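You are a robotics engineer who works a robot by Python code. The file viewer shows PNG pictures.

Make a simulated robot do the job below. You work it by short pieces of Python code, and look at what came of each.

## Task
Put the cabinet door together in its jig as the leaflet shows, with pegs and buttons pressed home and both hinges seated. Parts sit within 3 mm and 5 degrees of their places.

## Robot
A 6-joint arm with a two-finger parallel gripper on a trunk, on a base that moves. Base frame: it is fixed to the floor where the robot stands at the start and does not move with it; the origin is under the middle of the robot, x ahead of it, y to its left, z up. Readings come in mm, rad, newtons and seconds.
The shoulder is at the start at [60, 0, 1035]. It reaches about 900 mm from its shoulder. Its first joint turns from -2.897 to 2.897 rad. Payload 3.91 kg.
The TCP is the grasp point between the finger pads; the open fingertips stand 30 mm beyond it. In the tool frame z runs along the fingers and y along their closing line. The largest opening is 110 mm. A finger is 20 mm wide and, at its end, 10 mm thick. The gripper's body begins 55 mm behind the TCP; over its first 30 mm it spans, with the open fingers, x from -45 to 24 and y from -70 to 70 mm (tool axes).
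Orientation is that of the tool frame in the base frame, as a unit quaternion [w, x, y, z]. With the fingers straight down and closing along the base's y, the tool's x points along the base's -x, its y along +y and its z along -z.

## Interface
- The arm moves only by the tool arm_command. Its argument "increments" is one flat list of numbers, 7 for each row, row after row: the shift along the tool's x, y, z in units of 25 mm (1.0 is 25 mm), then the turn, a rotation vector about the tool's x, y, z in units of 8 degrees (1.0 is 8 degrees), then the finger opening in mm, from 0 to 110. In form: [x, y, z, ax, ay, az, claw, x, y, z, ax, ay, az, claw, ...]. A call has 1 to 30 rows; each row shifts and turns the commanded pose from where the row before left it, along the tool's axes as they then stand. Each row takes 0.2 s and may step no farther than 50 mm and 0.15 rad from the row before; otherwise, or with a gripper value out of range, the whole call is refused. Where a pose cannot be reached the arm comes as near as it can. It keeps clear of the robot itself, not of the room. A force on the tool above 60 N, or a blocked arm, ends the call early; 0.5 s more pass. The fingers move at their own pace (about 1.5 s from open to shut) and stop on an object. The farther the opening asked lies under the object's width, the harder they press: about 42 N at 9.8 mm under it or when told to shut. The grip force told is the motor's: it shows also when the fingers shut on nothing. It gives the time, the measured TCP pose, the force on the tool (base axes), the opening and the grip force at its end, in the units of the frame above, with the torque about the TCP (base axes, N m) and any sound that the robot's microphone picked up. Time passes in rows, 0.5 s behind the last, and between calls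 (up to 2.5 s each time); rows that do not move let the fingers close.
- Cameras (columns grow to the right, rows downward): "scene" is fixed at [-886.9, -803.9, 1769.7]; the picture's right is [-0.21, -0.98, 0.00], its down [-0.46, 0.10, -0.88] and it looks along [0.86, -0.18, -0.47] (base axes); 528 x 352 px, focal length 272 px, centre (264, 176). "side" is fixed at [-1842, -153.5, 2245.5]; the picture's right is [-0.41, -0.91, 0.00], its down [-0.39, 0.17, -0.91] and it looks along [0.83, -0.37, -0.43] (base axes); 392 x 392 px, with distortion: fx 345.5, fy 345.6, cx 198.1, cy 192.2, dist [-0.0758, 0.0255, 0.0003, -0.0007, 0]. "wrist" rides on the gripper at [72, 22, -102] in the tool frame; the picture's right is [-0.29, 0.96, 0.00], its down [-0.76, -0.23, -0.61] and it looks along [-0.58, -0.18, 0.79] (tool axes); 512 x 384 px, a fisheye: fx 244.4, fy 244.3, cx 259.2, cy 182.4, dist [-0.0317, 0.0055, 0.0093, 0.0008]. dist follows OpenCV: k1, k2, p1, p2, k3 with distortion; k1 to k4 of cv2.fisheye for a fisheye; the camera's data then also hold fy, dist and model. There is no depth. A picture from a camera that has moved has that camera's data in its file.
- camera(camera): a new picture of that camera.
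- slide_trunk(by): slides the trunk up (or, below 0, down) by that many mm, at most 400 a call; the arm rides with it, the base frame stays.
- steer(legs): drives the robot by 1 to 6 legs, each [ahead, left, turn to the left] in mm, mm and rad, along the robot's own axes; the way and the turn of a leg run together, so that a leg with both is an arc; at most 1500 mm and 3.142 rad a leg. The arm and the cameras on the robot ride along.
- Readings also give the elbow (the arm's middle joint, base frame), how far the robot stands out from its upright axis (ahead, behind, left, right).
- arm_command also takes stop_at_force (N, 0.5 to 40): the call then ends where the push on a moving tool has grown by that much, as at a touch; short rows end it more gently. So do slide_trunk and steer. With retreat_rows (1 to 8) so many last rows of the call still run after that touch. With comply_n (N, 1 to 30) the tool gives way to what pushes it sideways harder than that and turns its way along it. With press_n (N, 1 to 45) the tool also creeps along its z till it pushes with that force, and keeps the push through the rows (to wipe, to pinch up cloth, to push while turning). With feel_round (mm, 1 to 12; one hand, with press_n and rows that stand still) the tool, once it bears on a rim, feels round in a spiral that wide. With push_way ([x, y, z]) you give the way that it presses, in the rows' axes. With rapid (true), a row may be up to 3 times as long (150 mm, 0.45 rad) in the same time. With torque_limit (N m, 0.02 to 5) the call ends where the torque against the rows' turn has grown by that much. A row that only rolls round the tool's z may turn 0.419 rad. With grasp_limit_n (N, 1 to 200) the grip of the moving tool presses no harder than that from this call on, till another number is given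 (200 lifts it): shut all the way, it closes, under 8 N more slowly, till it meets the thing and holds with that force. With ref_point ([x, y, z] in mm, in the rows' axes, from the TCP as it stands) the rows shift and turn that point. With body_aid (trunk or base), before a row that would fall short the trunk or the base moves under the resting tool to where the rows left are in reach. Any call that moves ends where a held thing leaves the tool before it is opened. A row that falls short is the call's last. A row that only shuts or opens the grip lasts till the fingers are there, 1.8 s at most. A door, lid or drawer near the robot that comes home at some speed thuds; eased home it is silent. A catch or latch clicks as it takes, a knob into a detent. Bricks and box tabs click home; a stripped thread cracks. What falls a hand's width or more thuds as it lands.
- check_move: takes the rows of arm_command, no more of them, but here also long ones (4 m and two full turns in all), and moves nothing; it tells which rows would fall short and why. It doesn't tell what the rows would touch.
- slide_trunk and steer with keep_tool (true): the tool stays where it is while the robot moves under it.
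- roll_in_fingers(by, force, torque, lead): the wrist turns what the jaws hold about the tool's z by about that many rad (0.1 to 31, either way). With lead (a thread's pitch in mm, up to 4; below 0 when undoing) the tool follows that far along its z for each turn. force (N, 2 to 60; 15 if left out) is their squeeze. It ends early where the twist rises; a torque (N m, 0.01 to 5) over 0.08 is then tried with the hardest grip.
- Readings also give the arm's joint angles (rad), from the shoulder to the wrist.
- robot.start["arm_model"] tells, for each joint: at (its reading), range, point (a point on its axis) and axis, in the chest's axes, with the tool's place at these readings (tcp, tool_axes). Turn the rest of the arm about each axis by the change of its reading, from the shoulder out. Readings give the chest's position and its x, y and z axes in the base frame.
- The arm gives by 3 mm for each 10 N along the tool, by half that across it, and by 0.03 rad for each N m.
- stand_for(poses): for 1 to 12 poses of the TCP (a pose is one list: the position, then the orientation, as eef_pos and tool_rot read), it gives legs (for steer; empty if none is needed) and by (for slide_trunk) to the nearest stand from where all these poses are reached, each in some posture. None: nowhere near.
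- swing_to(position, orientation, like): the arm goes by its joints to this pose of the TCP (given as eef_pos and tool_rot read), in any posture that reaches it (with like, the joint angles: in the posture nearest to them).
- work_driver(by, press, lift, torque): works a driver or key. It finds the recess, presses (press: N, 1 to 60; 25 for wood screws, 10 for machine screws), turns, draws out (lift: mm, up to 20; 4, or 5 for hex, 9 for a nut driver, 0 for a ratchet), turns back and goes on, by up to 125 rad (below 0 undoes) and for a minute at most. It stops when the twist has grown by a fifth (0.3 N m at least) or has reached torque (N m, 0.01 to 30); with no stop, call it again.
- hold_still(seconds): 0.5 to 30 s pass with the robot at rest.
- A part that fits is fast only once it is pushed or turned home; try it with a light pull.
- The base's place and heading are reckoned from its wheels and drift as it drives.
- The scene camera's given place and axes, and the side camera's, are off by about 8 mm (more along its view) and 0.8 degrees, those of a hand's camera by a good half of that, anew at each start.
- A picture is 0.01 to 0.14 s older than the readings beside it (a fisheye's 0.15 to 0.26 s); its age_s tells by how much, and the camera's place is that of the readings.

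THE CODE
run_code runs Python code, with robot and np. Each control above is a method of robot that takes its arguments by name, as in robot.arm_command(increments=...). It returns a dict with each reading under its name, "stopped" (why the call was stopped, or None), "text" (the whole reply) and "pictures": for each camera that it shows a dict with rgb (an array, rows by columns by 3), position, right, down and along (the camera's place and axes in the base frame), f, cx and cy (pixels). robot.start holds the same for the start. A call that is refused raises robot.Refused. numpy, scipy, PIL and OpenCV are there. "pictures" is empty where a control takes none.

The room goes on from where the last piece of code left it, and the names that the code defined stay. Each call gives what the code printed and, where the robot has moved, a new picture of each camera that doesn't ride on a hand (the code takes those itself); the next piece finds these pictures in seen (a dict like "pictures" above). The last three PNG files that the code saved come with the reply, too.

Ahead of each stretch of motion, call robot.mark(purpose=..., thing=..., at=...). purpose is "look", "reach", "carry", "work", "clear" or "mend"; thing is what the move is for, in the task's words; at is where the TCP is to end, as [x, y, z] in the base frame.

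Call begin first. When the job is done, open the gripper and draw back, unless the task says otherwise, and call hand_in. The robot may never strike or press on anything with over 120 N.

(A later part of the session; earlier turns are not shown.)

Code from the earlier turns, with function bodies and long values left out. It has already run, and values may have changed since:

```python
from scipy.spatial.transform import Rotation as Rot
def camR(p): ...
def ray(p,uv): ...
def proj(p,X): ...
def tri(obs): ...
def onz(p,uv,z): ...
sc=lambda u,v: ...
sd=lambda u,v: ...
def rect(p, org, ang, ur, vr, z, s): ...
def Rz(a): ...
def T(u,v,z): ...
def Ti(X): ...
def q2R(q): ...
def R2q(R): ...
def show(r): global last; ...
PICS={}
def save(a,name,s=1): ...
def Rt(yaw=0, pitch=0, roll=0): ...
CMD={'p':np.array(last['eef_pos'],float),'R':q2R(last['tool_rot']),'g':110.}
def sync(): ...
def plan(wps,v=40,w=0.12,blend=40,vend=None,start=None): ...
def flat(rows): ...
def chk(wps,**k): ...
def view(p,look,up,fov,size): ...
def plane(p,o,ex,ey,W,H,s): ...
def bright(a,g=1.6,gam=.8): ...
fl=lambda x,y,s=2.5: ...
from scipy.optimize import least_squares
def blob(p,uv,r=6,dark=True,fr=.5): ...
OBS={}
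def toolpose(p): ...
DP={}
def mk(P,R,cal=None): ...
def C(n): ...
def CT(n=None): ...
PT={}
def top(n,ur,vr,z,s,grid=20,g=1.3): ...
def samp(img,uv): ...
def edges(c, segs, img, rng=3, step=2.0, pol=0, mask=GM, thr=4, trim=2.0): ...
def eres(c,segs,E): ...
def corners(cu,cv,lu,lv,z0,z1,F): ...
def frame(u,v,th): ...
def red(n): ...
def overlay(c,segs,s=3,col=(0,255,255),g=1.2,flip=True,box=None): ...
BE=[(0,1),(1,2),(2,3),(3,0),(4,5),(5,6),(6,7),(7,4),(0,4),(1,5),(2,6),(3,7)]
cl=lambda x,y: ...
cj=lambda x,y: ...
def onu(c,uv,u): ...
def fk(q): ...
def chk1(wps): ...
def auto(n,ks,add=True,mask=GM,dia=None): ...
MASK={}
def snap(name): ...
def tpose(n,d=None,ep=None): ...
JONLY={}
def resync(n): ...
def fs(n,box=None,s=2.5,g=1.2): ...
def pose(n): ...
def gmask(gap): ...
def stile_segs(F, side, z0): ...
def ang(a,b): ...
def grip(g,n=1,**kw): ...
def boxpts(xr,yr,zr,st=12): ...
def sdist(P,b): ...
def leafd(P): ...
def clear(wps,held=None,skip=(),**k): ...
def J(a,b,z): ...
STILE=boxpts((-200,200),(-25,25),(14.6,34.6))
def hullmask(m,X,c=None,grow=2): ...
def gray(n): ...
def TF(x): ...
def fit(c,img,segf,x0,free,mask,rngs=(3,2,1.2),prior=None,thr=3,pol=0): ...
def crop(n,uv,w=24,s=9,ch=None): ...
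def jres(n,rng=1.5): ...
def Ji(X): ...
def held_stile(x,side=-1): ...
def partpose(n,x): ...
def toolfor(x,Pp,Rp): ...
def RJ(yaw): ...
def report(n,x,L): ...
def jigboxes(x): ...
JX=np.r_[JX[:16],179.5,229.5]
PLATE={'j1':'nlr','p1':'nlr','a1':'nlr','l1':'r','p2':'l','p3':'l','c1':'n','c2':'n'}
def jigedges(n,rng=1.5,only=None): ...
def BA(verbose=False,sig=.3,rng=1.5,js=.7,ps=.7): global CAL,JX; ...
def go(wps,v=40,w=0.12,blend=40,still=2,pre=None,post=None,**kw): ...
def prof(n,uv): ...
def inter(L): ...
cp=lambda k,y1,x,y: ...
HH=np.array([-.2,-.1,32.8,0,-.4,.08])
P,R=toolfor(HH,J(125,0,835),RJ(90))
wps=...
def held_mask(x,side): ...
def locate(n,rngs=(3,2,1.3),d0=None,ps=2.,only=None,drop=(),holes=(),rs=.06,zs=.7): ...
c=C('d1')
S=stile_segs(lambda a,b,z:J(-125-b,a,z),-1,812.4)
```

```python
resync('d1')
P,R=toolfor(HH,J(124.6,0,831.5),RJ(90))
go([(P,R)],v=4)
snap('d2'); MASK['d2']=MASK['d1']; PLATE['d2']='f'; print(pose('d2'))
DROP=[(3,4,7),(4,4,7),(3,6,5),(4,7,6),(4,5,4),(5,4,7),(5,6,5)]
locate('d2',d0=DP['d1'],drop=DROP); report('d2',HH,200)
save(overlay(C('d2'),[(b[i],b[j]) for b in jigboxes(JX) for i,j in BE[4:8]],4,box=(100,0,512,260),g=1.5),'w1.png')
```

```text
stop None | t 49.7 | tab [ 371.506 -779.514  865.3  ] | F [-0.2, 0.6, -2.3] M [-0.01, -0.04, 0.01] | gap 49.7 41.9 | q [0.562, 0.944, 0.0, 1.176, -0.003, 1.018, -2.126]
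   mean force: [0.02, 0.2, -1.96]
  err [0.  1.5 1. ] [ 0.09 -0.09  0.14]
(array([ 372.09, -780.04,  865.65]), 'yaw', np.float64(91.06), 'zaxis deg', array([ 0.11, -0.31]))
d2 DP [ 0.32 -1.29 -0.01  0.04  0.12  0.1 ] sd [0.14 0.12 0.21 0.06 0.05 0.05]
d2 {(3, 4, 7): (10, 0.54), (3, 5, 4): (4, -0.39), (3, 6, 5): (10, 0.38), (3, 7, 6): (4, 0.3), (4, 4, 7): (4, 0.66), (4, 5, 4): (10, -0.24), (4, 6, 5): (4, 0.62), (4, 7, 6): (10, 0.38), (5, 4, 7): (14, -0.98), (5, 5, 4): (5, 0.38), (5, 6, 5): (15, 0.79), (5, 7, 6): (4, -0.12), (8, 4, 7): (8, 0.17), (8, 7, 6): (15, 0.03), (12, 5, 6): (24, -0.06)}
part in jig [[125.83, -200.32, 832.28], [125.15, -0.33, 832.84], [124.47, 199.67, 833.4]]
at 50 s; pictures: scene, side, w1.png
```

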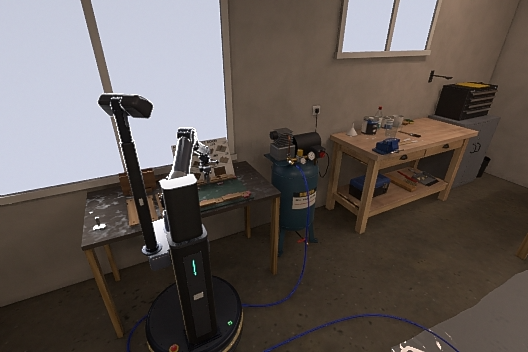

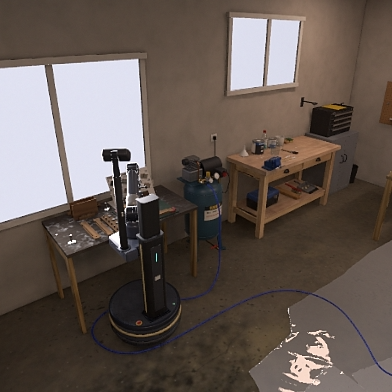

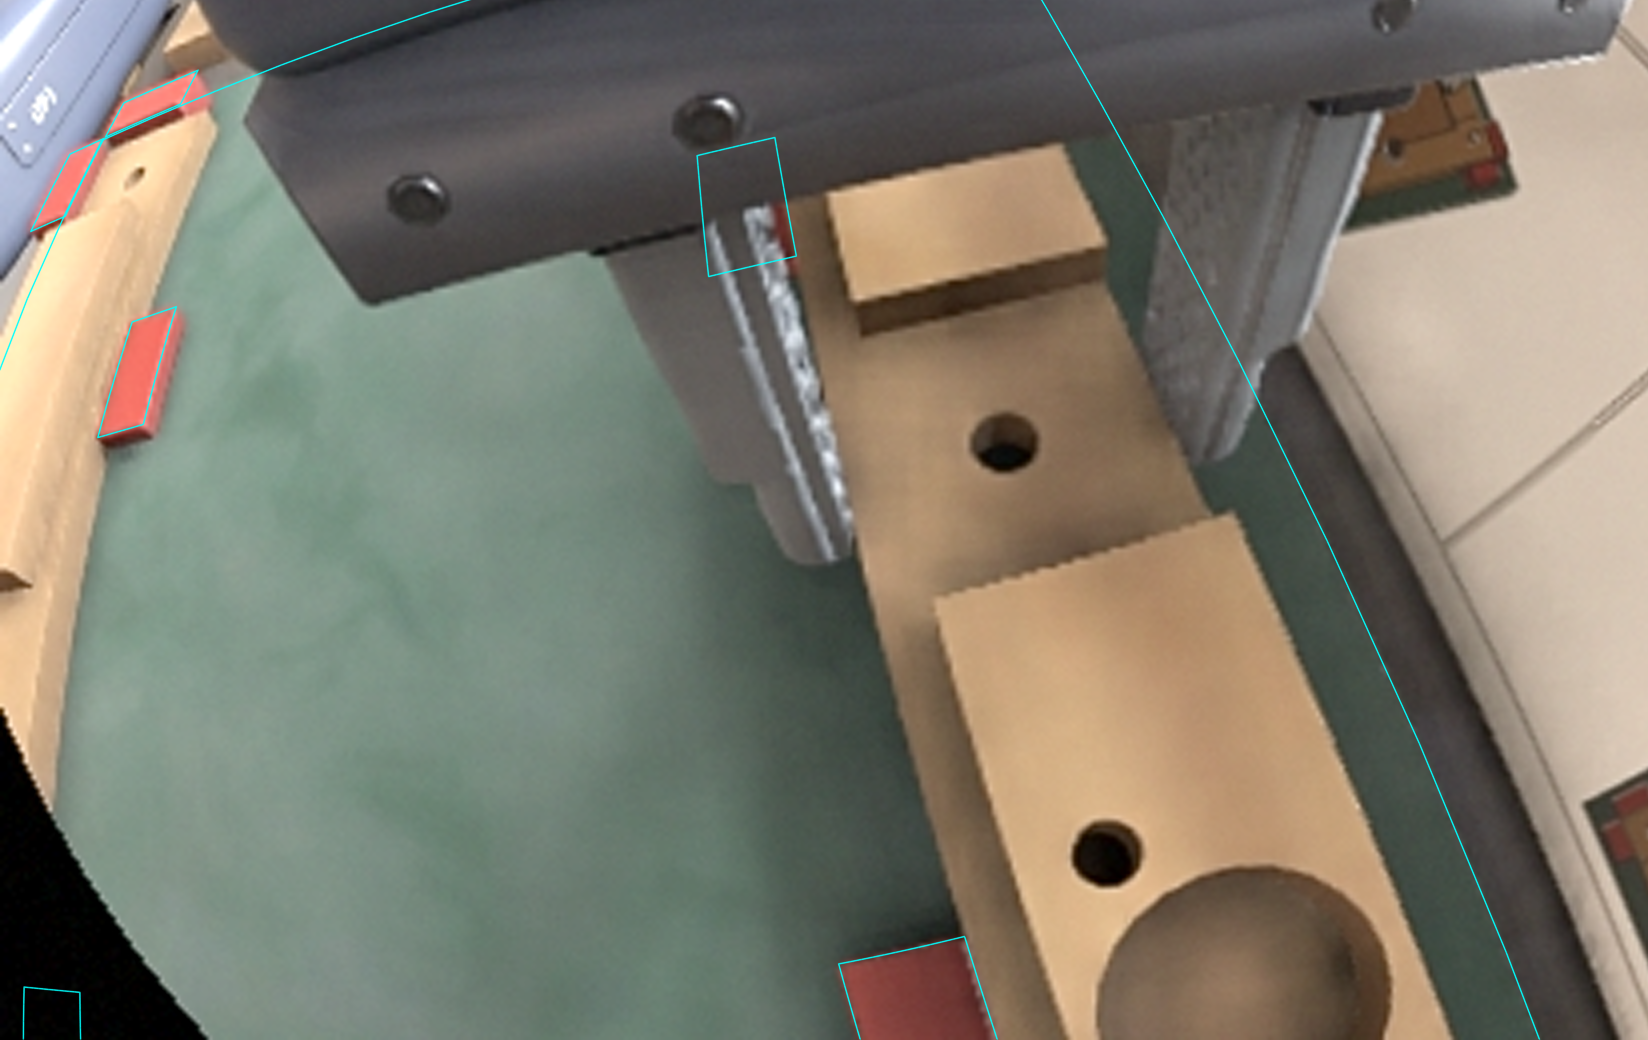

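```python
resync('d2')
tf=lambda a,b,z,yaw=0.05:toolfor(HH,J(a,b,z),RJ(90+yaw))
go([tf(124.2,0,830),tf(124.2,0,824),tf(125.7,0,821),tf(125.6,0,811)],v=2.6,blend=.5,stop_at_force=8,still=0)
show(robot.hold_still(seconds=0.5))
snap('d3'); MASK['d3']=MASK['d1']; PLATE['d3']='f'; print(pose('d3'))
locate('d3',d0=DP['d2'],drop=DROP); report('d3',HH,200)
x=fit(CT('d3'),gray('d3'),lambda x:held_stile(x,1),[0,0,32.8,0,-.4,0,0,17,25.4],[0,1,2,4,5,7,8],gmask(49.4))
```

```text
stop None | t 52.2 | tab [ 371.937 -779.837  845.7  ] | F [-0.4, 0.0, 3.8] M [-0.13, 0.13, 0.02] | gap 49.7 42.0 | q [0.557, 0.979, 0.0, 1.183, -0.019, 0.97, -2.11]
  err [-0.6  1.1  1.9] [-0.58 -0.02  0.09]
stop None | t 52.7 | tab [ 371.937 -779.837  845.7  ] | F [-0.5, -0.1, 3.6] M [-0.15, 0.18, 0.0] | gap 49.7 42.1 | q [0.557, 0.979, 0.0, 1.183, -0.019, 0.97, -2.11]
(array([ 372.04, -779.4 ,  845.65]), 'yaw', np.float64(91.04), 'zaxis deg', array([-0.1 , -1.02]))
d3 DP [ 0.67 -1.23 -0.36  0.02  0.06  0.11] sd [0.12 0.09 0.16 0.06 0.04 0.05]
d3 {(3, 4, 7): (6, 0.99), (3, 5, 4): (2, -0.97), (3, 6, 5): (11, 0.35), (3, 7, 6): (4, 0.65), (4, 4, 7): (4, 0.9), (4, 5, 4): (10, -0.56), (4, 6, 5): (4, 0.12), (4, 7, 6): (10, 0.75), (5, 4, 7): (14, -0.5), (5, 5, 4): (6, 0.12), (5, 6, 5): (15, 0.47), (5, 7, 6): (3, 0.38), (8, 4, 7): (8, -0.06), (8, 7, 6): (18, -0.04), (12, 5, 6): (32, 0.01)}
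part in jig [[126.0, -200.13, 814.51], [125.37, -0.14, 812.49], [124.73, 199.85, 810.48]]
fit [-0.25 -0.06 32.63  0.   -1.43  0.08  0.   17.14 25.15] sd [0.08 0.04 0.16 0.15 0.04 0.03 0.08] n 293 med 0.11 {0: (67, -0.01), 1: (53, 0.0), 2: (56, 0.0), 4: (7, 0.08), 5: (8, -0.1), 6: (39, -0.02), 7: (32, 0.22), 8: (31, -0.33)}
at 53 s; pictures: scene, side
```

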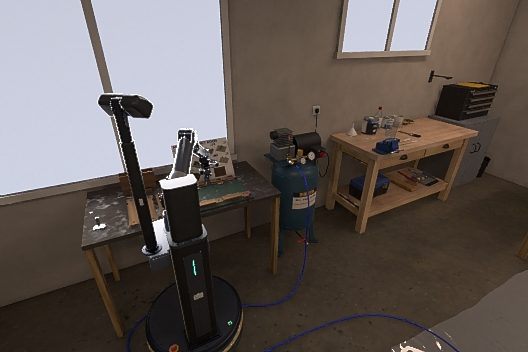

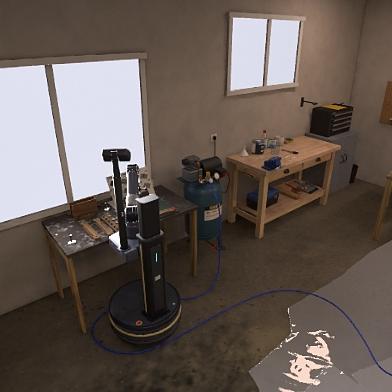

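```python
robot.mark(purpose='clear',thing='hinge stile',at=list(J(125,0,920)))
grip(66,3); snap('d4'); MASK['d4']=MASK['d1']|gmask(66); PLATE['d4']='f'
locate('d4',d0=DP['d3'],drop=DROP)
x=fit(CT('d4'),gray('d4'),lambda x:held_stile(x,1),[0,0,31.8,0,-.4,0,0,17,25.2],[0,1,2,4,5,7],gmask(66)); report('d4',x,200); print(pose('d4'))
def soft(n,k=.5):
    P,R=PICS[n].get('tp') or toolpose(PICS[n]); CMD['p']=CMD['p']+k*(P-CMD['p'])
    CMD['R']=Rot.from_rotvec(k*Rot.from_matrix(R@CMD['R'].T).as_rotvec()).as_matrix()@CMD['R']
soft('d4',.6)
G=T(237.2,-274.4,832.5); RG=Rt(.92)
wps=[(CMD['p']+[0,0,80],None,66),(T(290,-520,945),Rt(40),68),(G+[0,0,65],RG,68),(G+[0,0,25],RG,68)]
clear(wps,skip=('table','jig')); chk(wps)
```

```text
stop None | t 54.1 | tab [ 372.047 -779.038  844.7  ] | F [0.3, -0.7, 0.8] M [-0.02, -0.03, 0.02] | gap 65.6 0.1 | q [0.557, 0.981, 0.0, 1.182, -0.019, 0.972, -2.108]
d4 DP [ 0.25 -1.16  0.12 -0.    0.01  0.12] sd [0.12 0.09 0.17 0.06 0.05 0.05]
d4 {(3, 4, 7): (6, 1.03), (3, 5, 4): (2, -1.07), (3, 6, 5): (11, 0.24), (3, 7, 6): (4, 0.69), (4, 4, 7): (4, 0.99), (4, 5, 4): (10, -0.6), (4, 6, 5): (3, 0.47), (4, 7, 6): (10, 0.77), (5, 4, 7): (13, -0.4), (5, 5, 4): (6, 0.13), (5, 6, 5): (15, 0.38), (5, 7, 6): (3, 0.39), (8, 4, 7): (8, -0.1), (8, 7, 6): (18, 0.02), (12, 5, 6): (32, 0.04)}
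fit [-0.18  0.13 32.36  0.   -1.24  0.03  0.   17.09 25.2 ] sd [0.05 0.03 0.08 0.07 0.03 0.03] n 314 med 0.11 {0: (67, -0.0), 1: (54, -0.0), 2: (58, 0.04), 3: (19, -0.05), 4: (7, 0.14), 5: (7, -0.02), 6: (39, 0.0), 7: (32, 0.2), 8: (31, -0.44)}
part in jig [[125.81, -199.93, 811.46], [125.28, 0.07, 812.49], [124.75, 200.07, 813.52]]
(array([ 372.58, -780.55,  844.84]), 'yaw', np.float64(91.17), 'zaxis deg', array([-0.3 , -0.95]))
{}
19 every row is in reach
at 54 s; pictures: scene, side
```

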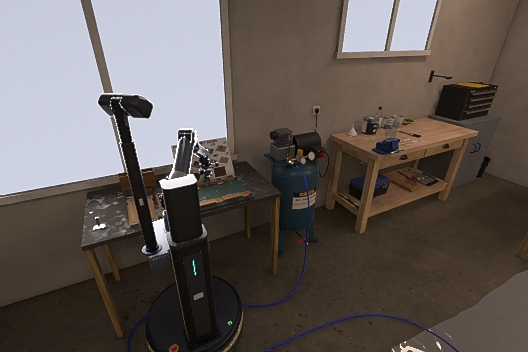

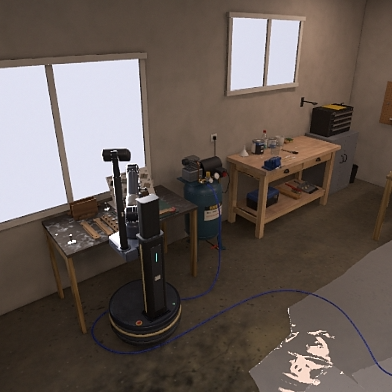

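```python
robot.mark(purpose='reach',thing='right rail',at=list(G))
go(wps)
snap('r1'); MASK['r1']=gmask(68); print(pose('r1'))
def rail_segs(x,side=1,F=None):
    # side: +1 rebate on +b, -1 on -b, 0 both
    F=F or TF(x); L=[]
    for s in(1,-1):
        if side in(s,0):
            L+=[((-107,17*s,20),(107,17*s,20)),((-99,25*s,10),(99,25*s,10)),((-150,25*s,20),(-108,25*s,20)),((108,25*s,20),(150,25*s,20))]
        else: L+=[((-150,25*s,20),(150,25*s,20))]
    L+=[((-150,-25,20),(-150,25,20)),((150,-25,20),(150,25,20))]
    return [(F(*a),F(*b)) for a,b in L]
auto('r1',['rab','ra2','ra1','mb1','mb2','m2','wd1'],mask=MASK['r1'])
save(fs('r1'),'w0.png')
```

```text
stop None | t 59.1 | tab [ 237.679 -270.534  855.4  ] | F [-0.9, 0.2, -0.1] M [0.0, 0.0, -0.01] | gap 67.5 0.1 | q [-0.564, 0.688, 0.0, 1.738, -0.002, 0.709, 0.578]
   mean force: [0.27, -0.04, -0.1]
  err [ 0.5  3.9 -2.1] [ 0.03 -0.23 -0.05]
(array([ 238.04, -270.85,  856.46]), 'yaw', np.float64(0.8), 'zaxis deg', array([ 0.27, -0.05]))
rab [-2.12  0.18] mm [-0.24 -1.36] dia 5.9
mb1 [-1.28  0.16] mm [-0.35 -1.17] dia 5.4
mb2 [-1.12 -0.18] mm [-0.47 -1.03] dia 4.7
wd1 [-1.39  0.51] mm [-0.15 -1.19] dia 5.5
at 59 s; pictures: scene, side, w0.png
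```

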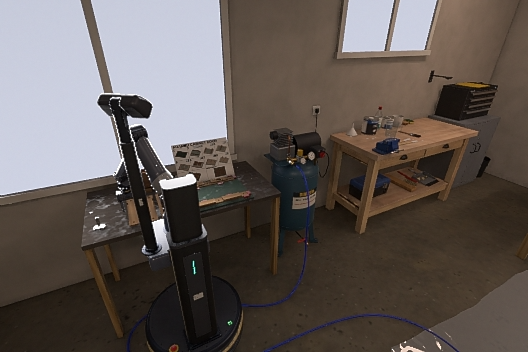

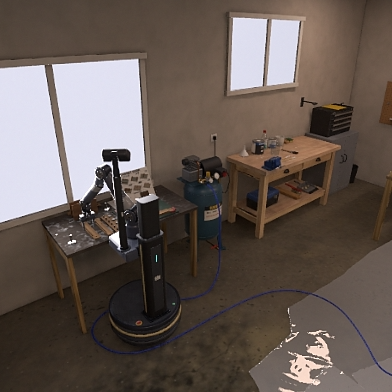

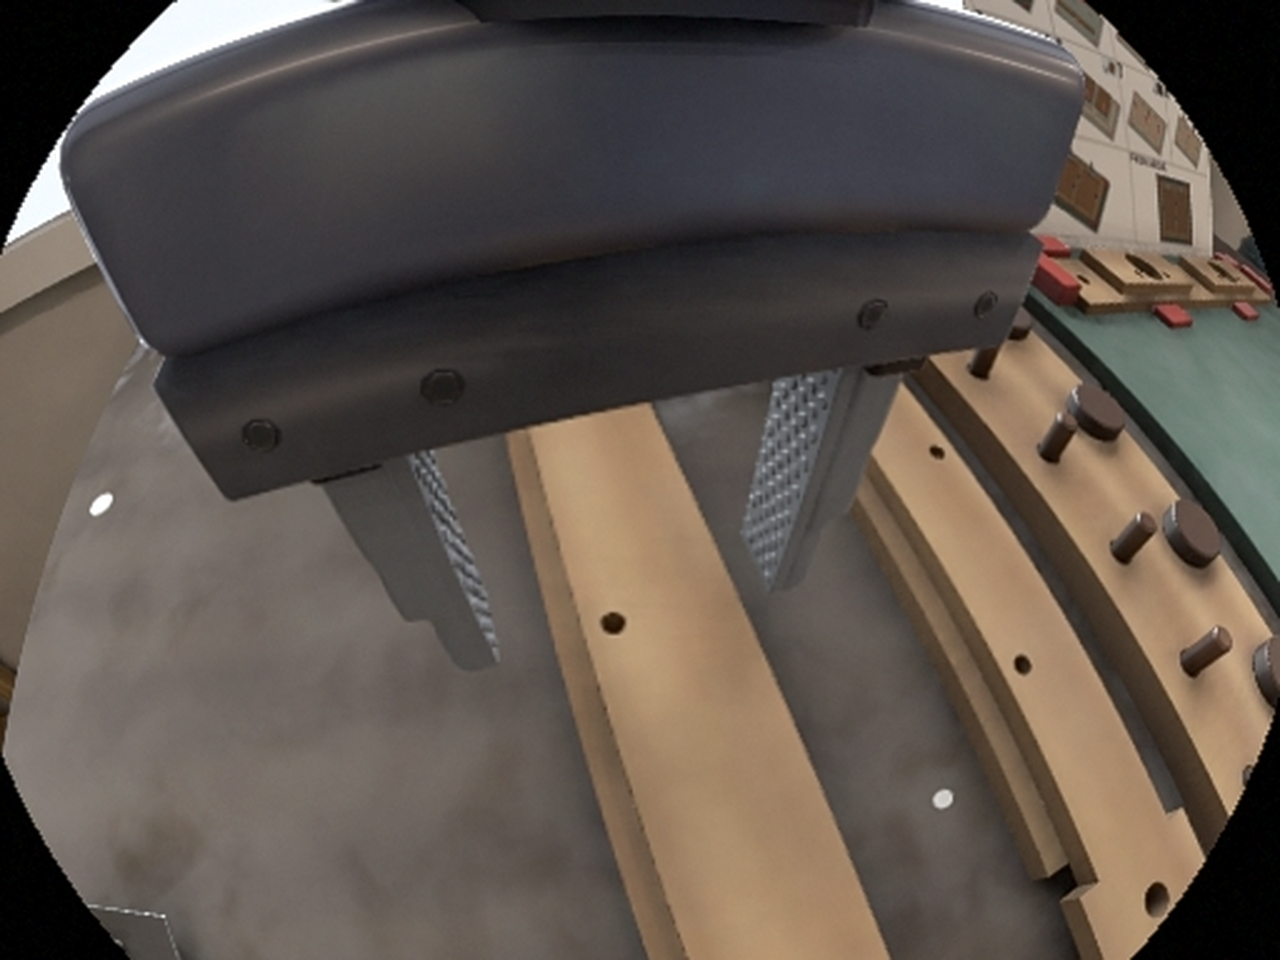

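```python
def locpts(n,ks,d0=None,ps=2.,zs=.7,rs=.06):
    d00=np.zeros(6) if d0 is None else np.array(d0,float); ks=[k for k in ks if n in OBS.get(k,{})]
    X=np.array([PT[k] for k in ks]);uv=np.array([OBS[k][n] for k in ks])
    s=least_squares(lambda d:np.r_[((proj(mk(*tpose(n,d)),X)-uv)/.25).ravel(),(d-d00)/[ps,ps,zs,rs,rs,rs]],d00); DP[n]=s.x; print(n,'DP',s.x.round(2),'res',(s.fun[:2*len(ks)]*.25).round(1))
locpts('r1',['rab','mb1','mb2','wd1']); resync('r1')
go([(G+[0,0,12],RG,66),(G,RG,62)],v=9,post=[[0,0,0,0,0,0,36]],still=1)
snap('r2'); print(pose('r2'))
def held_rail(n,side,x0,holes,free=(1,2,5),gap=49.5):
    x=fit(CT(n),gray(n),lambda x:rail_segs(x,side),x0,free,gmask(gap))
    for a,b in holes:
        uv=proj(CT(),TF(x)(a,b,20))[0]; u,_=blob(PICS[n],uv,9); u,_=blob(PICS[n],u,9); X=onz(CT(),u,TF(x)(a,b,20)[2])[0]; d=X-TF(x)(a,b,20); print('hole off',d.round(2))
        x[0]+=d[0]
    return x
HR=held_rail('r2',1,[0,0,33,0,0,0],[(0,9.2)]); print(HR)
save(overlay(CT('r2'),rail_segs(HR,1),3),'w0.png')
```

```text
r1 DP [-0.17  1.36  0.21 -0.01 -0.    0.01] res [ 0.  -0.1  0.1  0.1 -0.   0.1 -0.  -0.1]
stop None | t 61.3 | tab [ 236.459 -278.179  831.6  ] | F [0.0, -0.9, 0.3] M [0.0, -0.03, -0.03] | gap 49.7 41.8 | q [-0.555, 0.74, 0.0, 1.756, -0.005, 0.642, 0.571]
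   mean force: [-0.16, 0.22, 0.1]
  err [-0.7 -3.8 -0.9] [-0.08 -0.24 -0.05]
(array([ 236.02, -277.91,  832.16]), 'yaw', np.float64(0.75), 'zaxis deg', array([ 0.18, -0.19]))
fit [ 0.   -0.15 31.25  0.    0.   -0.25] sd [0.02 0.07 0.02] n 202 med 0.08 {0: (90, -0.05), 1: (45, 0.06), 4: (67, 0.0)}
hole off [ 0.12 -0.13  0.  ]
[ 0.124 -0.146 31.251  0.     0.    -0.246]
at 61 s; pictures: scene, side, w0.png
```

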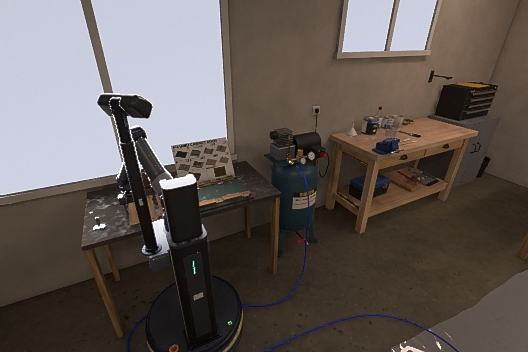

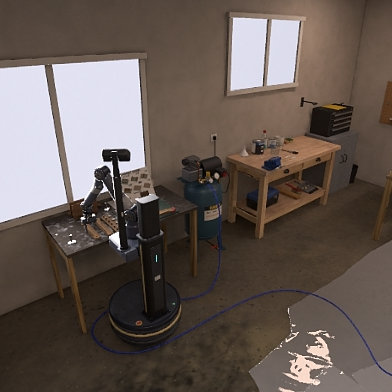

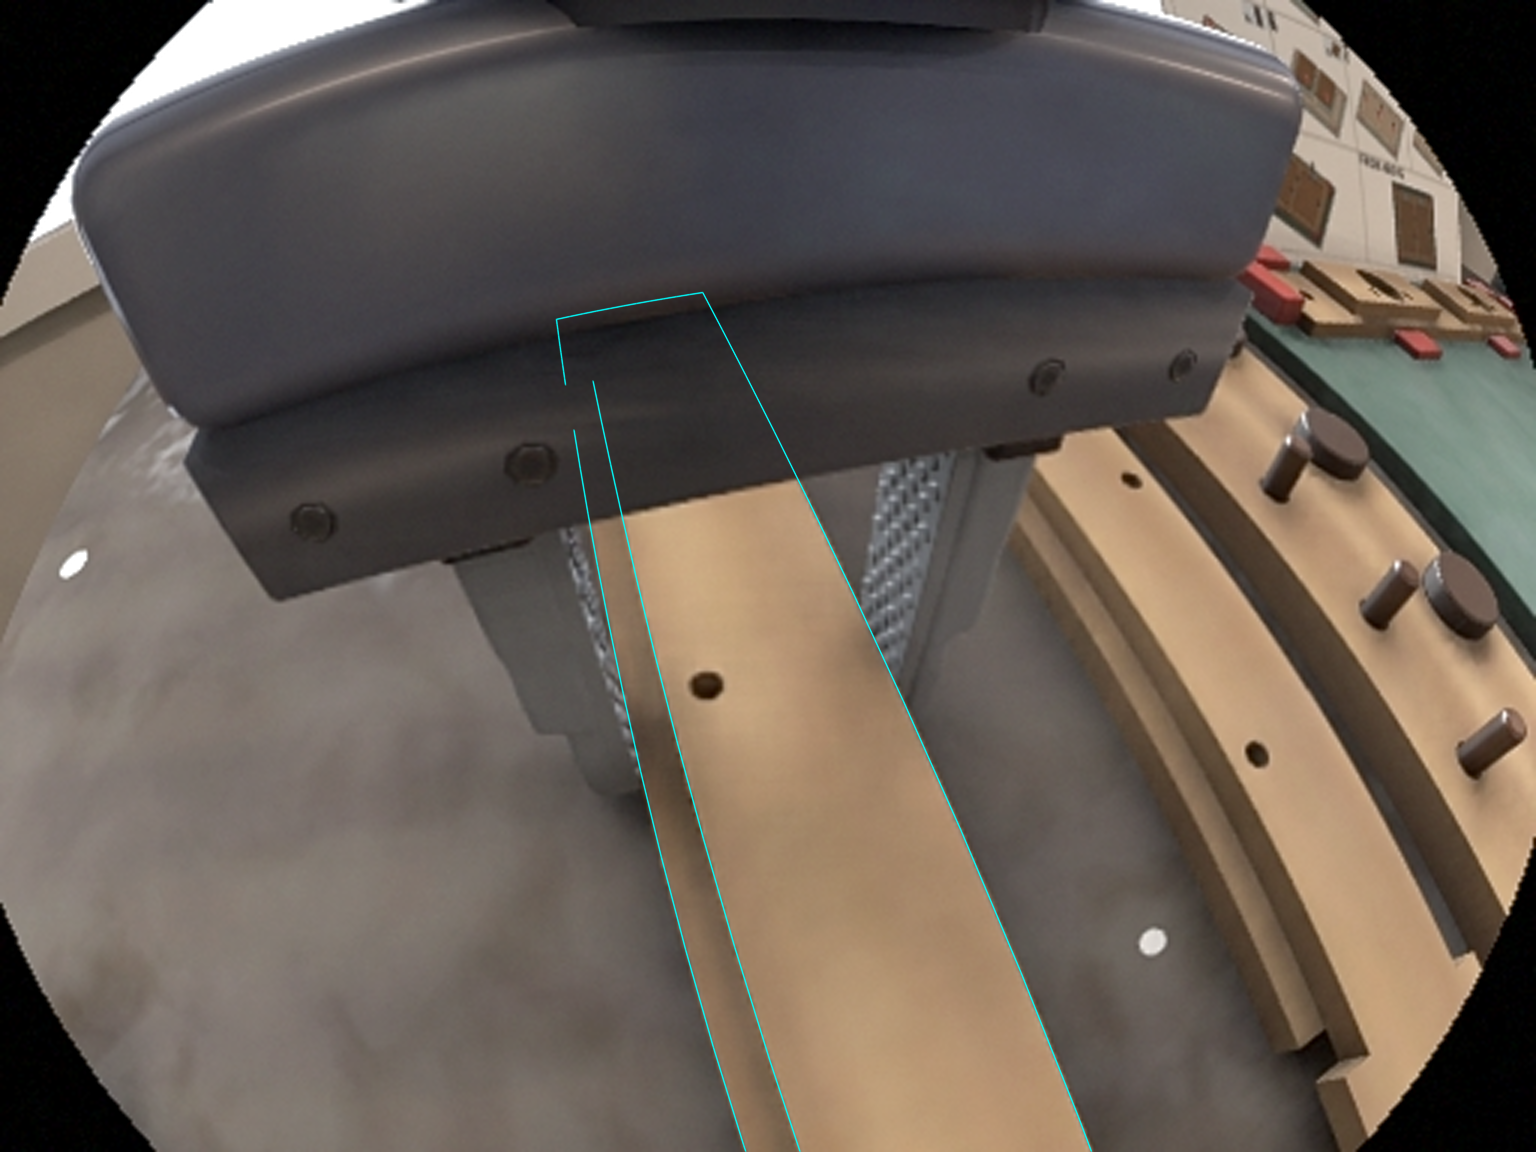

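```python
HR=held_rail('r2',1,[0,0,31.5,0,.15,0],[(0,9.1)]); print(HR)
RAIL=boxpts((-150,150),(-25,25),(11,32))
soft('r2',.6)
P,R=toolfor(HR,J(0,-175,812.4+62),RJ(0))
wps=[(CMD['p']+[0,0,80],None),(T(242,-450,935),Rt(1)),(P+[0,0,25]+RJ(0)[:,1]*120,R),(P,R)]
clear(wps,RAIL,skip=('table',)); chk(wps)
robot.mark(purpose='carry',thing='right rail',at=list(J(0,-175,843.7)))
go(wps,v=42)
def rail_mask(x,gap=49.5): return hullmask(gmask(gap),[TF(x)(*q) for q in boxpts((-150,150),(-25,25),(0,20),2)],grow=1)
snap('r3'); MASK['r3']=rail_mask(HR); PLATE['r3']='r'; print(pose('r3'))
x=held_rail('r3',1,HR,[(0,9.1)])
save(overlay(C('r3'),[(b[i],b[j]) for b in jigboxes(JX) for i,j in BE[4:8]],3),'w0.png')
```

```text
fit [ 0.   -0.17 31.38  0.    0.15 -0.27] sd [0.02 0.07 0.02] n 203 med 0.09 {0: (91, -0.07), 1: (45, 0.08), 4: (67, -0.0)}
hole off [ 0.1  -0.03 -0.  ]
[ 0.098 -0.166 31.384  0.     0.15  -0.273]
{}
21 every row is in reach
stop None | t 66.6 | tab [ 252.094 -960.888  902.9  ] | F [0.0, -0.5, -1.4] M [0.01, -0.02, 0.0] | gap 49.7 41.0 | q [0.944, 0.967, 0.0, 1.0, 0.005, 1.176, -0.944]
   mean force: [0.05, -0.17, -1.58]
  err [ 1.9 -2.8 -2.9] [0.31 0.08 0.01]
(array([ 251.35, -960.5 ,  903.7 ]), 'yaw', np.float64(1.29), 'zaxis deg', array([0.14, 0.27]))
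fit [ 0.1  -0.15 31.32  0.    0.15 -0.3 ] sd [0.03 0.08 0.02] n 199 med 0.11 {0: (91, -0.04), 1: (40, 0.01), 4: (68, -0.01)}
hole off [-0.03  0.   -0.  ]
at 67 s; pictures: scene, side, w0.png
```

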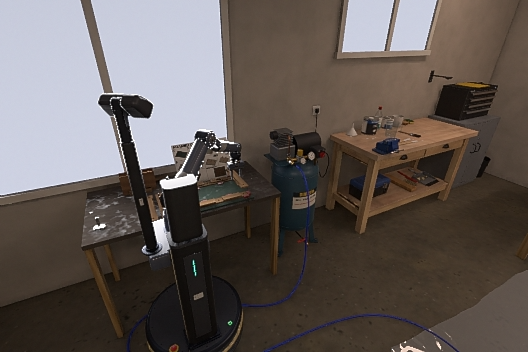

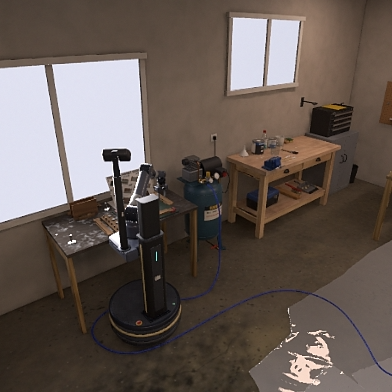

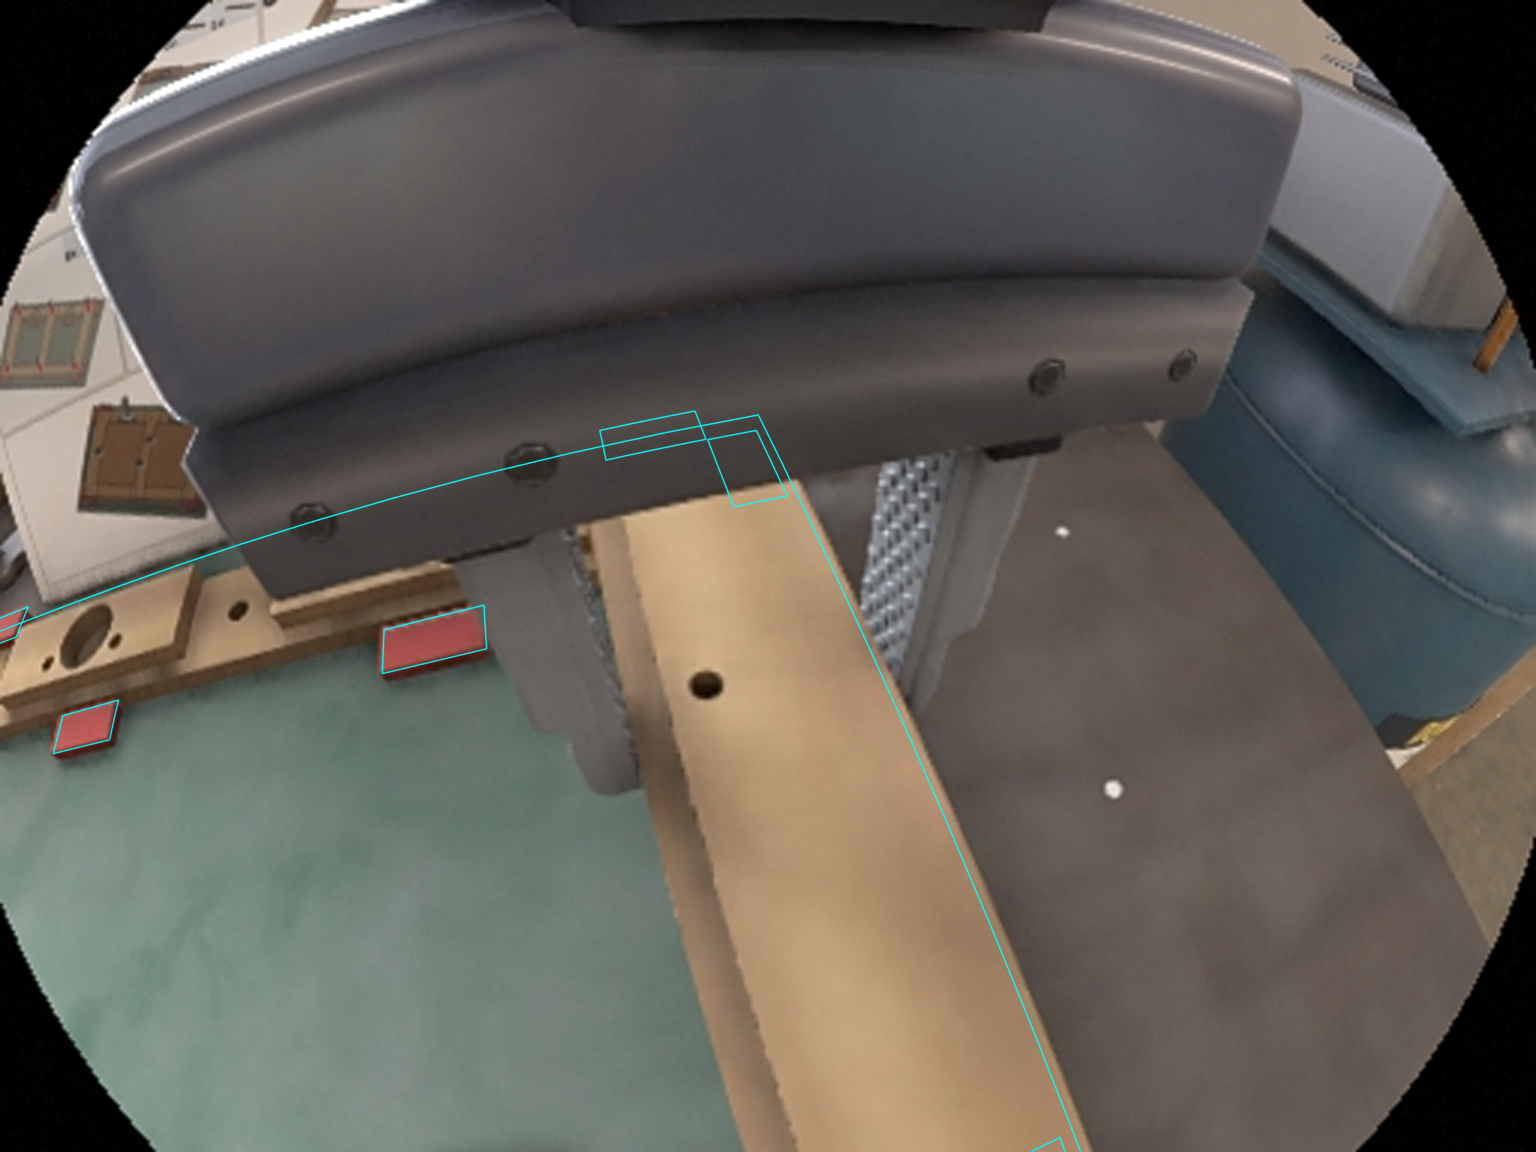

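```python
auto('r3',['wd2','wd3'],mask=MASK['r3']); PLATE['r3']=''
JONLY['r3']=[8,11]; JONLY['d2']=[8]; JONLY['d4']=[8]
JV=['j1','p1','a1','l1','p2','p3','c1','c4','c6','r3','d2']
BA(ps=1.0); report('r3',HR,150); jres('r3')
c=C('r3'); print('mid hole',Ji(onz(c,blob(PICS['r3'],(511-237/3,383-609/3),5)[0],JX[3]+10)),Ti(PT['wd2']),Ti(PT['wd3']))
```

```text
wd2 [0.92 0.32] mm [0.69 0.82] dia 5.3
cal [ 0.601 -2.927 -3.049 -0.866  0.532 -0.193] sd [0.406 0.394 0.765 0.05  0.052 0.054] cost 71 1639
jig [ 247.05 -783.2     1.07  812.65   15.92    7.06  200.42  150.42   99.29   19.76   19.18   39.79   39.13   87.46  199.82  149.95  180.11  229.62] sd [0.505 0.481 0.065 0.844]
ep {0: array([1.115, 0.864, 0.046])}
{'a1': [0.46, -0.28, -0.89, 0.02, 0.02, -0.06], 'c1': [-0.05, -0.88, -0.35, -0.0, 0.01, -0.01], 'c4': [-0.19, -0.65, 0.18, 0.01, 0.04, 0.01], 'c6': [-0.01, 0.25, -0.26, 0.01, 0.02, 0.01], 'd2': [0.37, -1.07, -0.39, -0.0, 0.0, -0.0], 'g1': [0.35, 0.41, 0.1, 0.05, 0.02, -0.03], 'h1': [0.32, 0.85, -0.38, 0.01, 0.0, -0.0], 'j1': [-2.01, -0.58, -0.13, -0.03, -0.02, 0.04], 'l1': [1.68, 0.36, 0.45, -0.01, -0.02, -0.0], 'p1': [-0.52, 0.3, -0.15, -0.08, 0.0, 0.05], 'p2': [0.26, 0.27, 1.24, -0.05, 0.0, -0.04], 'p3': [-0.95, 0.46, 1.83, 0.03, 0.01, 0.02], 'r1': [-0.24, 1.4, 0.22, -0.0, -0.0, 0.01], 'r3': [0.16, -0.81, -0.59, -0.02, -0.0, -0.02]}
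part in jig [[-149.1, -178.0, 871.75], [0.9, -178.2, 871.72], [150.9, -178.39, 871.7]]
r3 {(8, 4, 7): (6, 0.02), (8, 7, 6): (7, -0.02), (11, 4, 7): (9, -0.01), (11, 5, 4): (6, 0.08), (11, 6, 5): (9, -0.07), (11, 7, 6): (6, 0.28)}
mid hole [[125.259   0.317 822.65 ]] [  230.564 -1077.225   800.631] [  339.183 -1116.536   801.078]
at 67 s; pictures: none, as the robot has not moved
```

```python
HR[5]=-.25
resync('r3'); tf=lambda a,b,z,yaw=0:toolfor(HR,J(a,b,z),RJ(yaw))
go([tf(0,-175.5,826.5)],v=18)
snap('r4'); MASK['r4']=MASK['r3']; PLATE['r4']='r'; print(pose('r4'))
DP['r4']=DP['r3'].copy(); auto('r4',['wd2','wd3'],mask=MASK['r4'])
hl=lambda n,ks:[(PT[k],OBS[k][n]) for k in ks if n in OBS[k]]
locate('r4',d0=DP['r3'],only=[0,1,2,5,8,11],holes=hl('r4',['wd2','wd3'])); report('r4',HR,150)
save(overlay(C('r4'),[(b[i],b[j]) for b in jigboxes(JX) for i,j in BE[4:8]],3),'w0.png')
```

```text
stop None | t 68.1 | tab [ 249.679 -960.241  857.8  ] | F [-1.6, 0.0, -1.9] M [0.0, -0.01, -0.02] | gap 49.7 42.1 | q [0.946, 1.031, 0.0, 1.028, 0.005, 1.086, -0.946]
   mean force: [-0.01, 0.54, -1.42]
  err [-0.7 -1.7 -0.1] [0.31 0.08 0.01]
(array([ 250.43, -959.71,  857.85]), 'yaw', np.float64(1.3), 'zaxis deg', array([0.17, 0.38]))
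wd2 [-0.69  0.59] mm [ 0.25 -1.02] dia 5.2
r4 DP [-0.46  0.17 -0.59 -0.03 -0.01  0.  ] sd [0.17 0.18 0.22 0.05 0.06 0.04]
r4 {(1, 5, 4): (2, -0.16), (1, 6, 5): (2, -0.07), (11, 4, 7): (5, -0.16), (11, 5, 4): (7, 0.1), (11, 6, 5): (8, 0.0), (12, 4, 5): (21, -0.04)}
part in jig [[-150.31, -176.19, 825.81], [-0.31, -176.24, 825.88], [149.69, -176.28, 825.95]]
at 68 s; pictures: scene, side, w0.png
```

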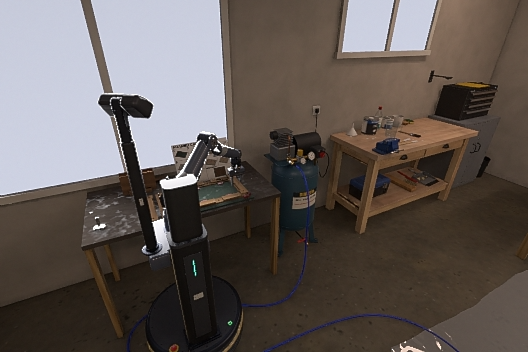

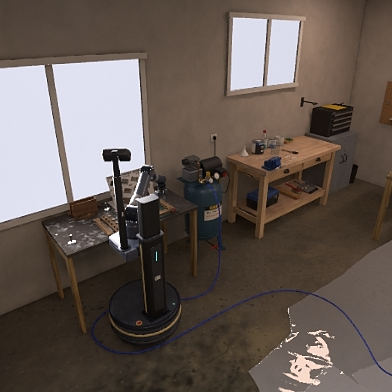

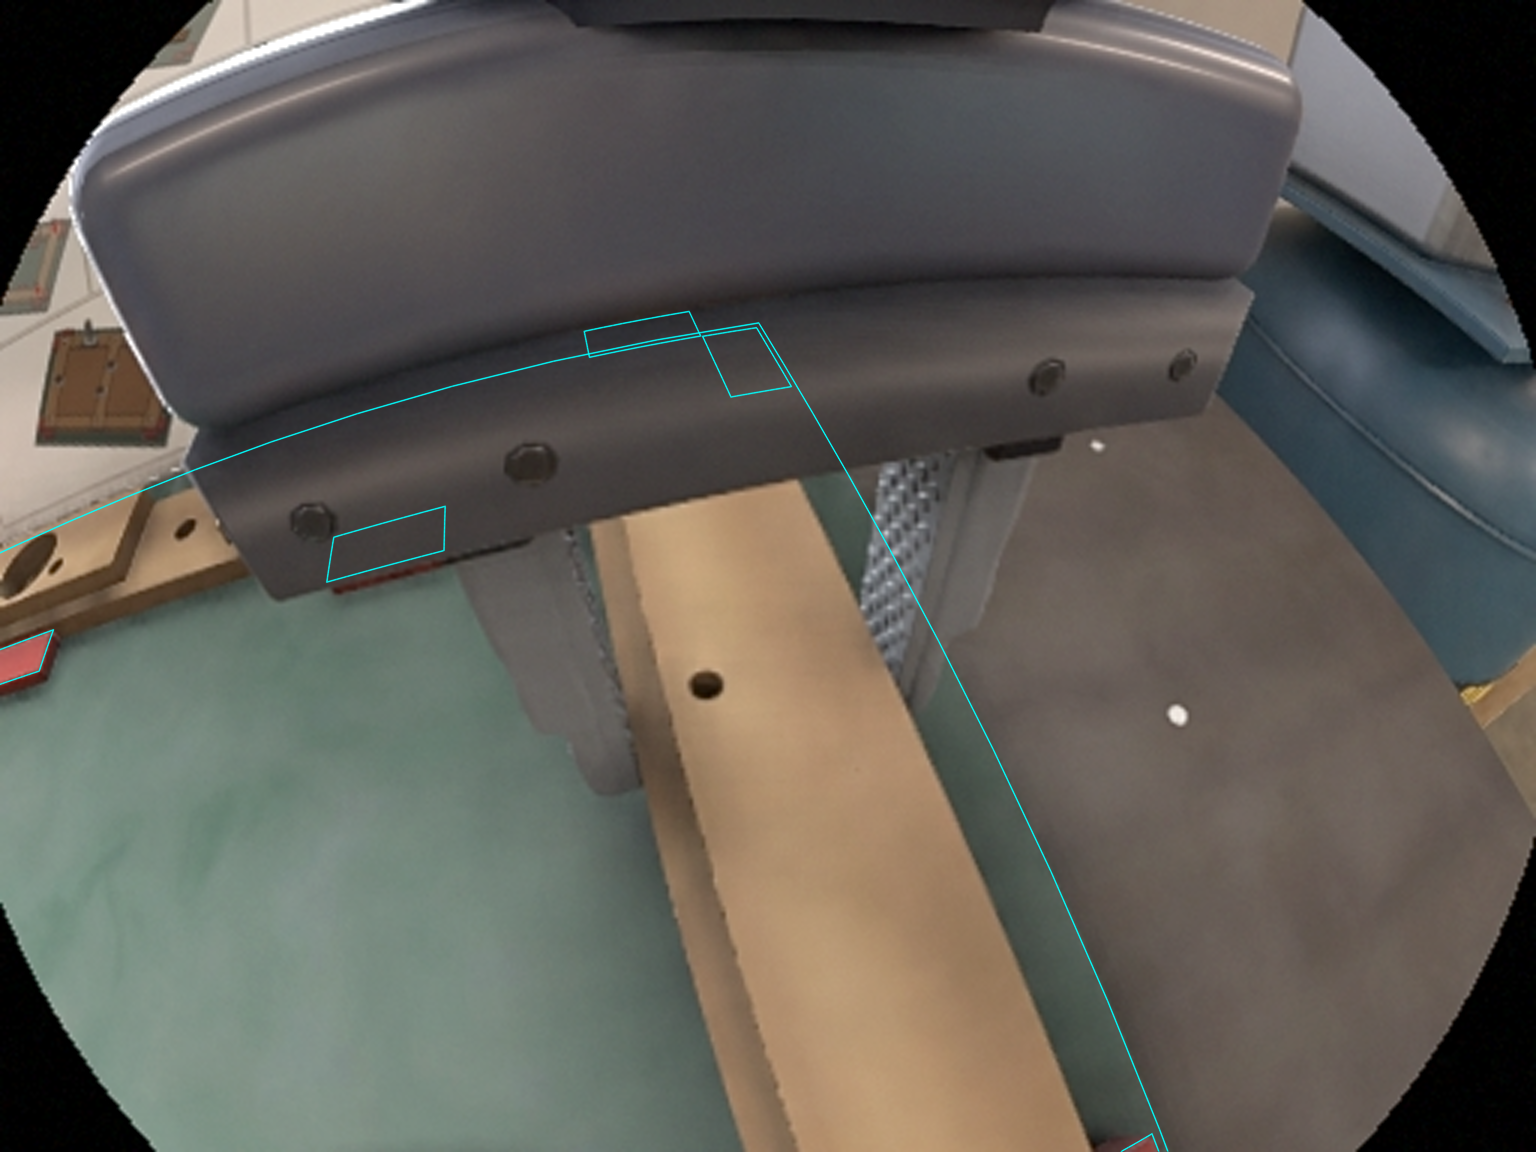

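```python
resync('r4')
go([tf(0,-176,824),tf(0,-176,821.5),tf(0,-174.4,820),tf(0,-174.6,811)],v=2.4,blend=.5,stop_at_force=8,still=0)
show(robot.hold_still(seconds=0.5))
snap('r5'); MASK['r5']=MASK['r3']; PLATE['r5']='r'; print(pose('r5'))
DP['r5']=DP['r4'].copy(); auto('r5',['wd2'],mask=MASK['r5'])
locate('r5',d0=DP['r4'],only=[1,11],holes=hl('r5',['wd2'])); report('r5',HR,150)
x=held_rail('r5',1,HR,[(0,9.1)],free=(1,2,4,5))
```

```text
stop stopped in row 8: the force on the tool changed by as much as was asked; the commanded pose now lies on the row's line, as far along as the tool got | t 70.2 | tab [ 250.669 -956.158  848.7  ] | F [0.7, -0.5, 0.4] M [0.07, -0.14, 0.05] | gap 49.7 42.1 | q [0.944, 1.031, 0.0, 1.059, 0.009, 1.037, -0.951]
t: 70.2
eef_pos: [811.6, -973.7, 848.7]
tool_rot: [0.007, -0.143, 0.99, -0.003]
ft_force: [0.7, -0.5, 0.4]
wrist_torque: [0.07, -0.14, 0.05]
finger_gap: 49.7
grasp_force: 42.1
joint angles: [0.944, 1.031, 0.0, 1.059, 0.009, 1.037, -0.951]
elbow: [590.2, -801.4, 1247.6]
joints allow a turn about the tool's z of: [3.84, -1.92]
trunk travel left (down, up): [-475.0, 115.0]
robot x, y, heading: [298.9, -639.5, 0.292]
stands out: [452.0, 296.0, 296.0, 523.0]
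chest position: [296.8, -638.8, 1036.3]
chest axes: [[0.9592, 0.2827, -0.0006], [-0.2827, 0.9592, 0.0007], [0.0008, -0.0006, 1.0]]
stopped in row 8: the force on the tool changed by as much as was asked; the commanded pose now lies on the row's line, as far along as the tool got
stop None | t 70.8 | tab [ 250.792 -956.088  848.9  ] | F [0.6, -1.2, 0.7] M [0.07, -0.15, 0.05] | gap 49.7 41.8 | q [0.944, 1.033, 0.0, 1.054, 0.009, 1.045, -0.951]
(array([ 251.52, -956.97,  849.68]), 'yaw', np.float64(1.54), 'zaxis deg', array([ 0.73, -0.2 ]))
wd2 [0.35 0.38] mm [0.44 0.12] dia 5.1
r5 DP [-1.09  0.15 -0.28 -0.02 -0.01  0.03] sd [0.16 0.17 0.2  0.05 0.06 0.04]
r5 {(1, 5, 4): (2, -0.34), (1, 6, 5): (3, 0.06), (11, 4, 7): (3, -0.21), (11, 5, 4): (7, 0.1), (11, 6, 5): (6, -0.04), (12, 4, 5): (28, -0.0)}
part in jig [[-149.48, -174.33, 816.51], [0.52, -173.67, 818.02], [150.51, -173.0, 819.53]]
fit [ 0.1  -0.2  31.15  0.   -1.28 -0.22] sd [0.03 0.13 0.13 0.04] n 203 med 0.09 {0: (90, -0.05), 1: (46, 0.05), 4: (67, -0.0)}
hole off [-0.24 -0.06  0.  ]
at 71 s; pictures: scene, side
```

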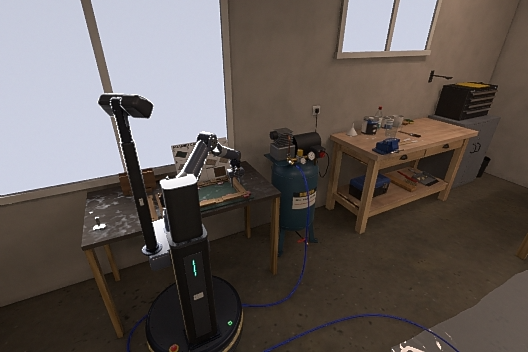

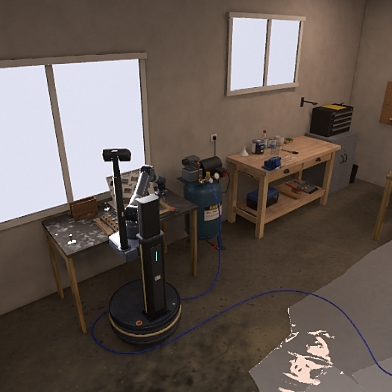

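```python
def rel(du=0,dv=0,dz=0,yaw=0,base=None):
    P,R=base or (CMD['p'],CMD['R']); return (P+RJ(0)@np.array([du,dv,dz],float),Rz(np.radians(yaw))@R)
resync('r5')
go([rel(-.7,-1.5,-.5,-.3),rel(-.7,-1.4,-7,-.3)],v=1.8,blend=.4,stop_at_force=9,still=0)
show(robot.hold_still(seconds=0.5))
def chk_r(n,prev):
    snap(n); MASK[n]=MASK['r3']; PLATE[n]='r'; print(pose(n))
    DP[n]=DP[prev].copy(); auto(n,['wd2'],mask=MASK[n])
    locate(n,d0=DP[prev],only=[1,11],holes=hl(n,['wd2']))
    x=held_rail(n,1,HR,[(0,9.1)],free=(1,2,4,5)); report(n,x,150)
chk_r('r6','r5')
```

```text
stop stopped in row 6: the force on the tool changed by as much as was asked; the commanded pose now lies on the row's line, as far along as the tool got | t 72.4 | tab [ 250.25  -956.564  848.6  ] | F [-0.9, 0.6, -1.9] M [0.0, -0.09, 0.01] | gap 49.7 42.0 | q [0.944, 1.037, 0.0, 1.049, 0.005, 1.051, -0.946]
t: 72.4
eef_pos: [811.3, -974.2, 848.6]
tool_rot: [0.004, -0.142, 0.99, 0.0]
ft_force: [-0.9, 0.6, -1.9]
wrist_torque: [0.0, -0.09, 0.01]
finger_gap: 49.7
grasp_force: 42.0
joint angles: [0.944, 1.037, 0.0, 1.049, 0.005, 1.051, -0.946]
elbow: [590.8, -805.5, 1249.1]
joints allow a turn about the tool's z of: [3.84, -1.92]
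trunk travel left (down, up): [-475.0, 115.0]
robot x, y, heading: [298.9, -639.5, 0.292]
stands out: [453.0, 296.0, 296.0, 524.0]
chest position: [296.8, -638.9, 1036.3]
chest axes: [[0.9592, 0.2826, -0.0006], [-0.2826, 0.9592, 0.0008], [0.0008, -0.0006, 1.0]]
stopped in row 6: the force on the tool changed by as much as was asked; the commanded pose now lies on the row's line, as far along as the tool got
stop None | t 72.9 | tab [ 250.109 -956.319  848.8  ] | F [1.0, -0.7, -0.7] M [0.01, -0.06, 0.2] | gap 49.7 41.7 | q [0.944, 1.033, 0.0, 1.054, 0.002, 1.044, -0.942]
(array([ 249.35, -956.19,  848.93]), 'yaw', np.float64(1.26), 'zaxis deg', array([ 0.36, -0.39]))
wd2 [-0.28 -1.73] mm [-1.54  0.75] dia 5.0
r6 DP [ 0.47 -0.21  0.41  0.08  0.01  0.07] sd [0.15 0.18 0.21 0.05 0.06 0.04]
r6 {(1, 5, 4): (3, -0.64), (1, 6, 5): (5, -0.18), (11, 4, 7): (3, -0.17), (11, 5, 4): (7, 0.45), (11, 6, 5): (6, -0.1), (12, 4, 5): (25, 0.03)}
fit [ 0.1  -0.19 31.14  0.   -1.7  -0.17] sd [0.03 0.13 0.13 0.04] n 203 med 0.1 {0: (90, -0.08), 1: (46, 0.05), 4: (67, 0.01)}
hole off [-0.31 -0.04 -0.  ]
part in jig [[-150.04, -173.96, 812.8], [-0.14, -173.7, 818.2], [149.77, -173.43, 823.6]]
at 73 s; pictures: scene, side
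```

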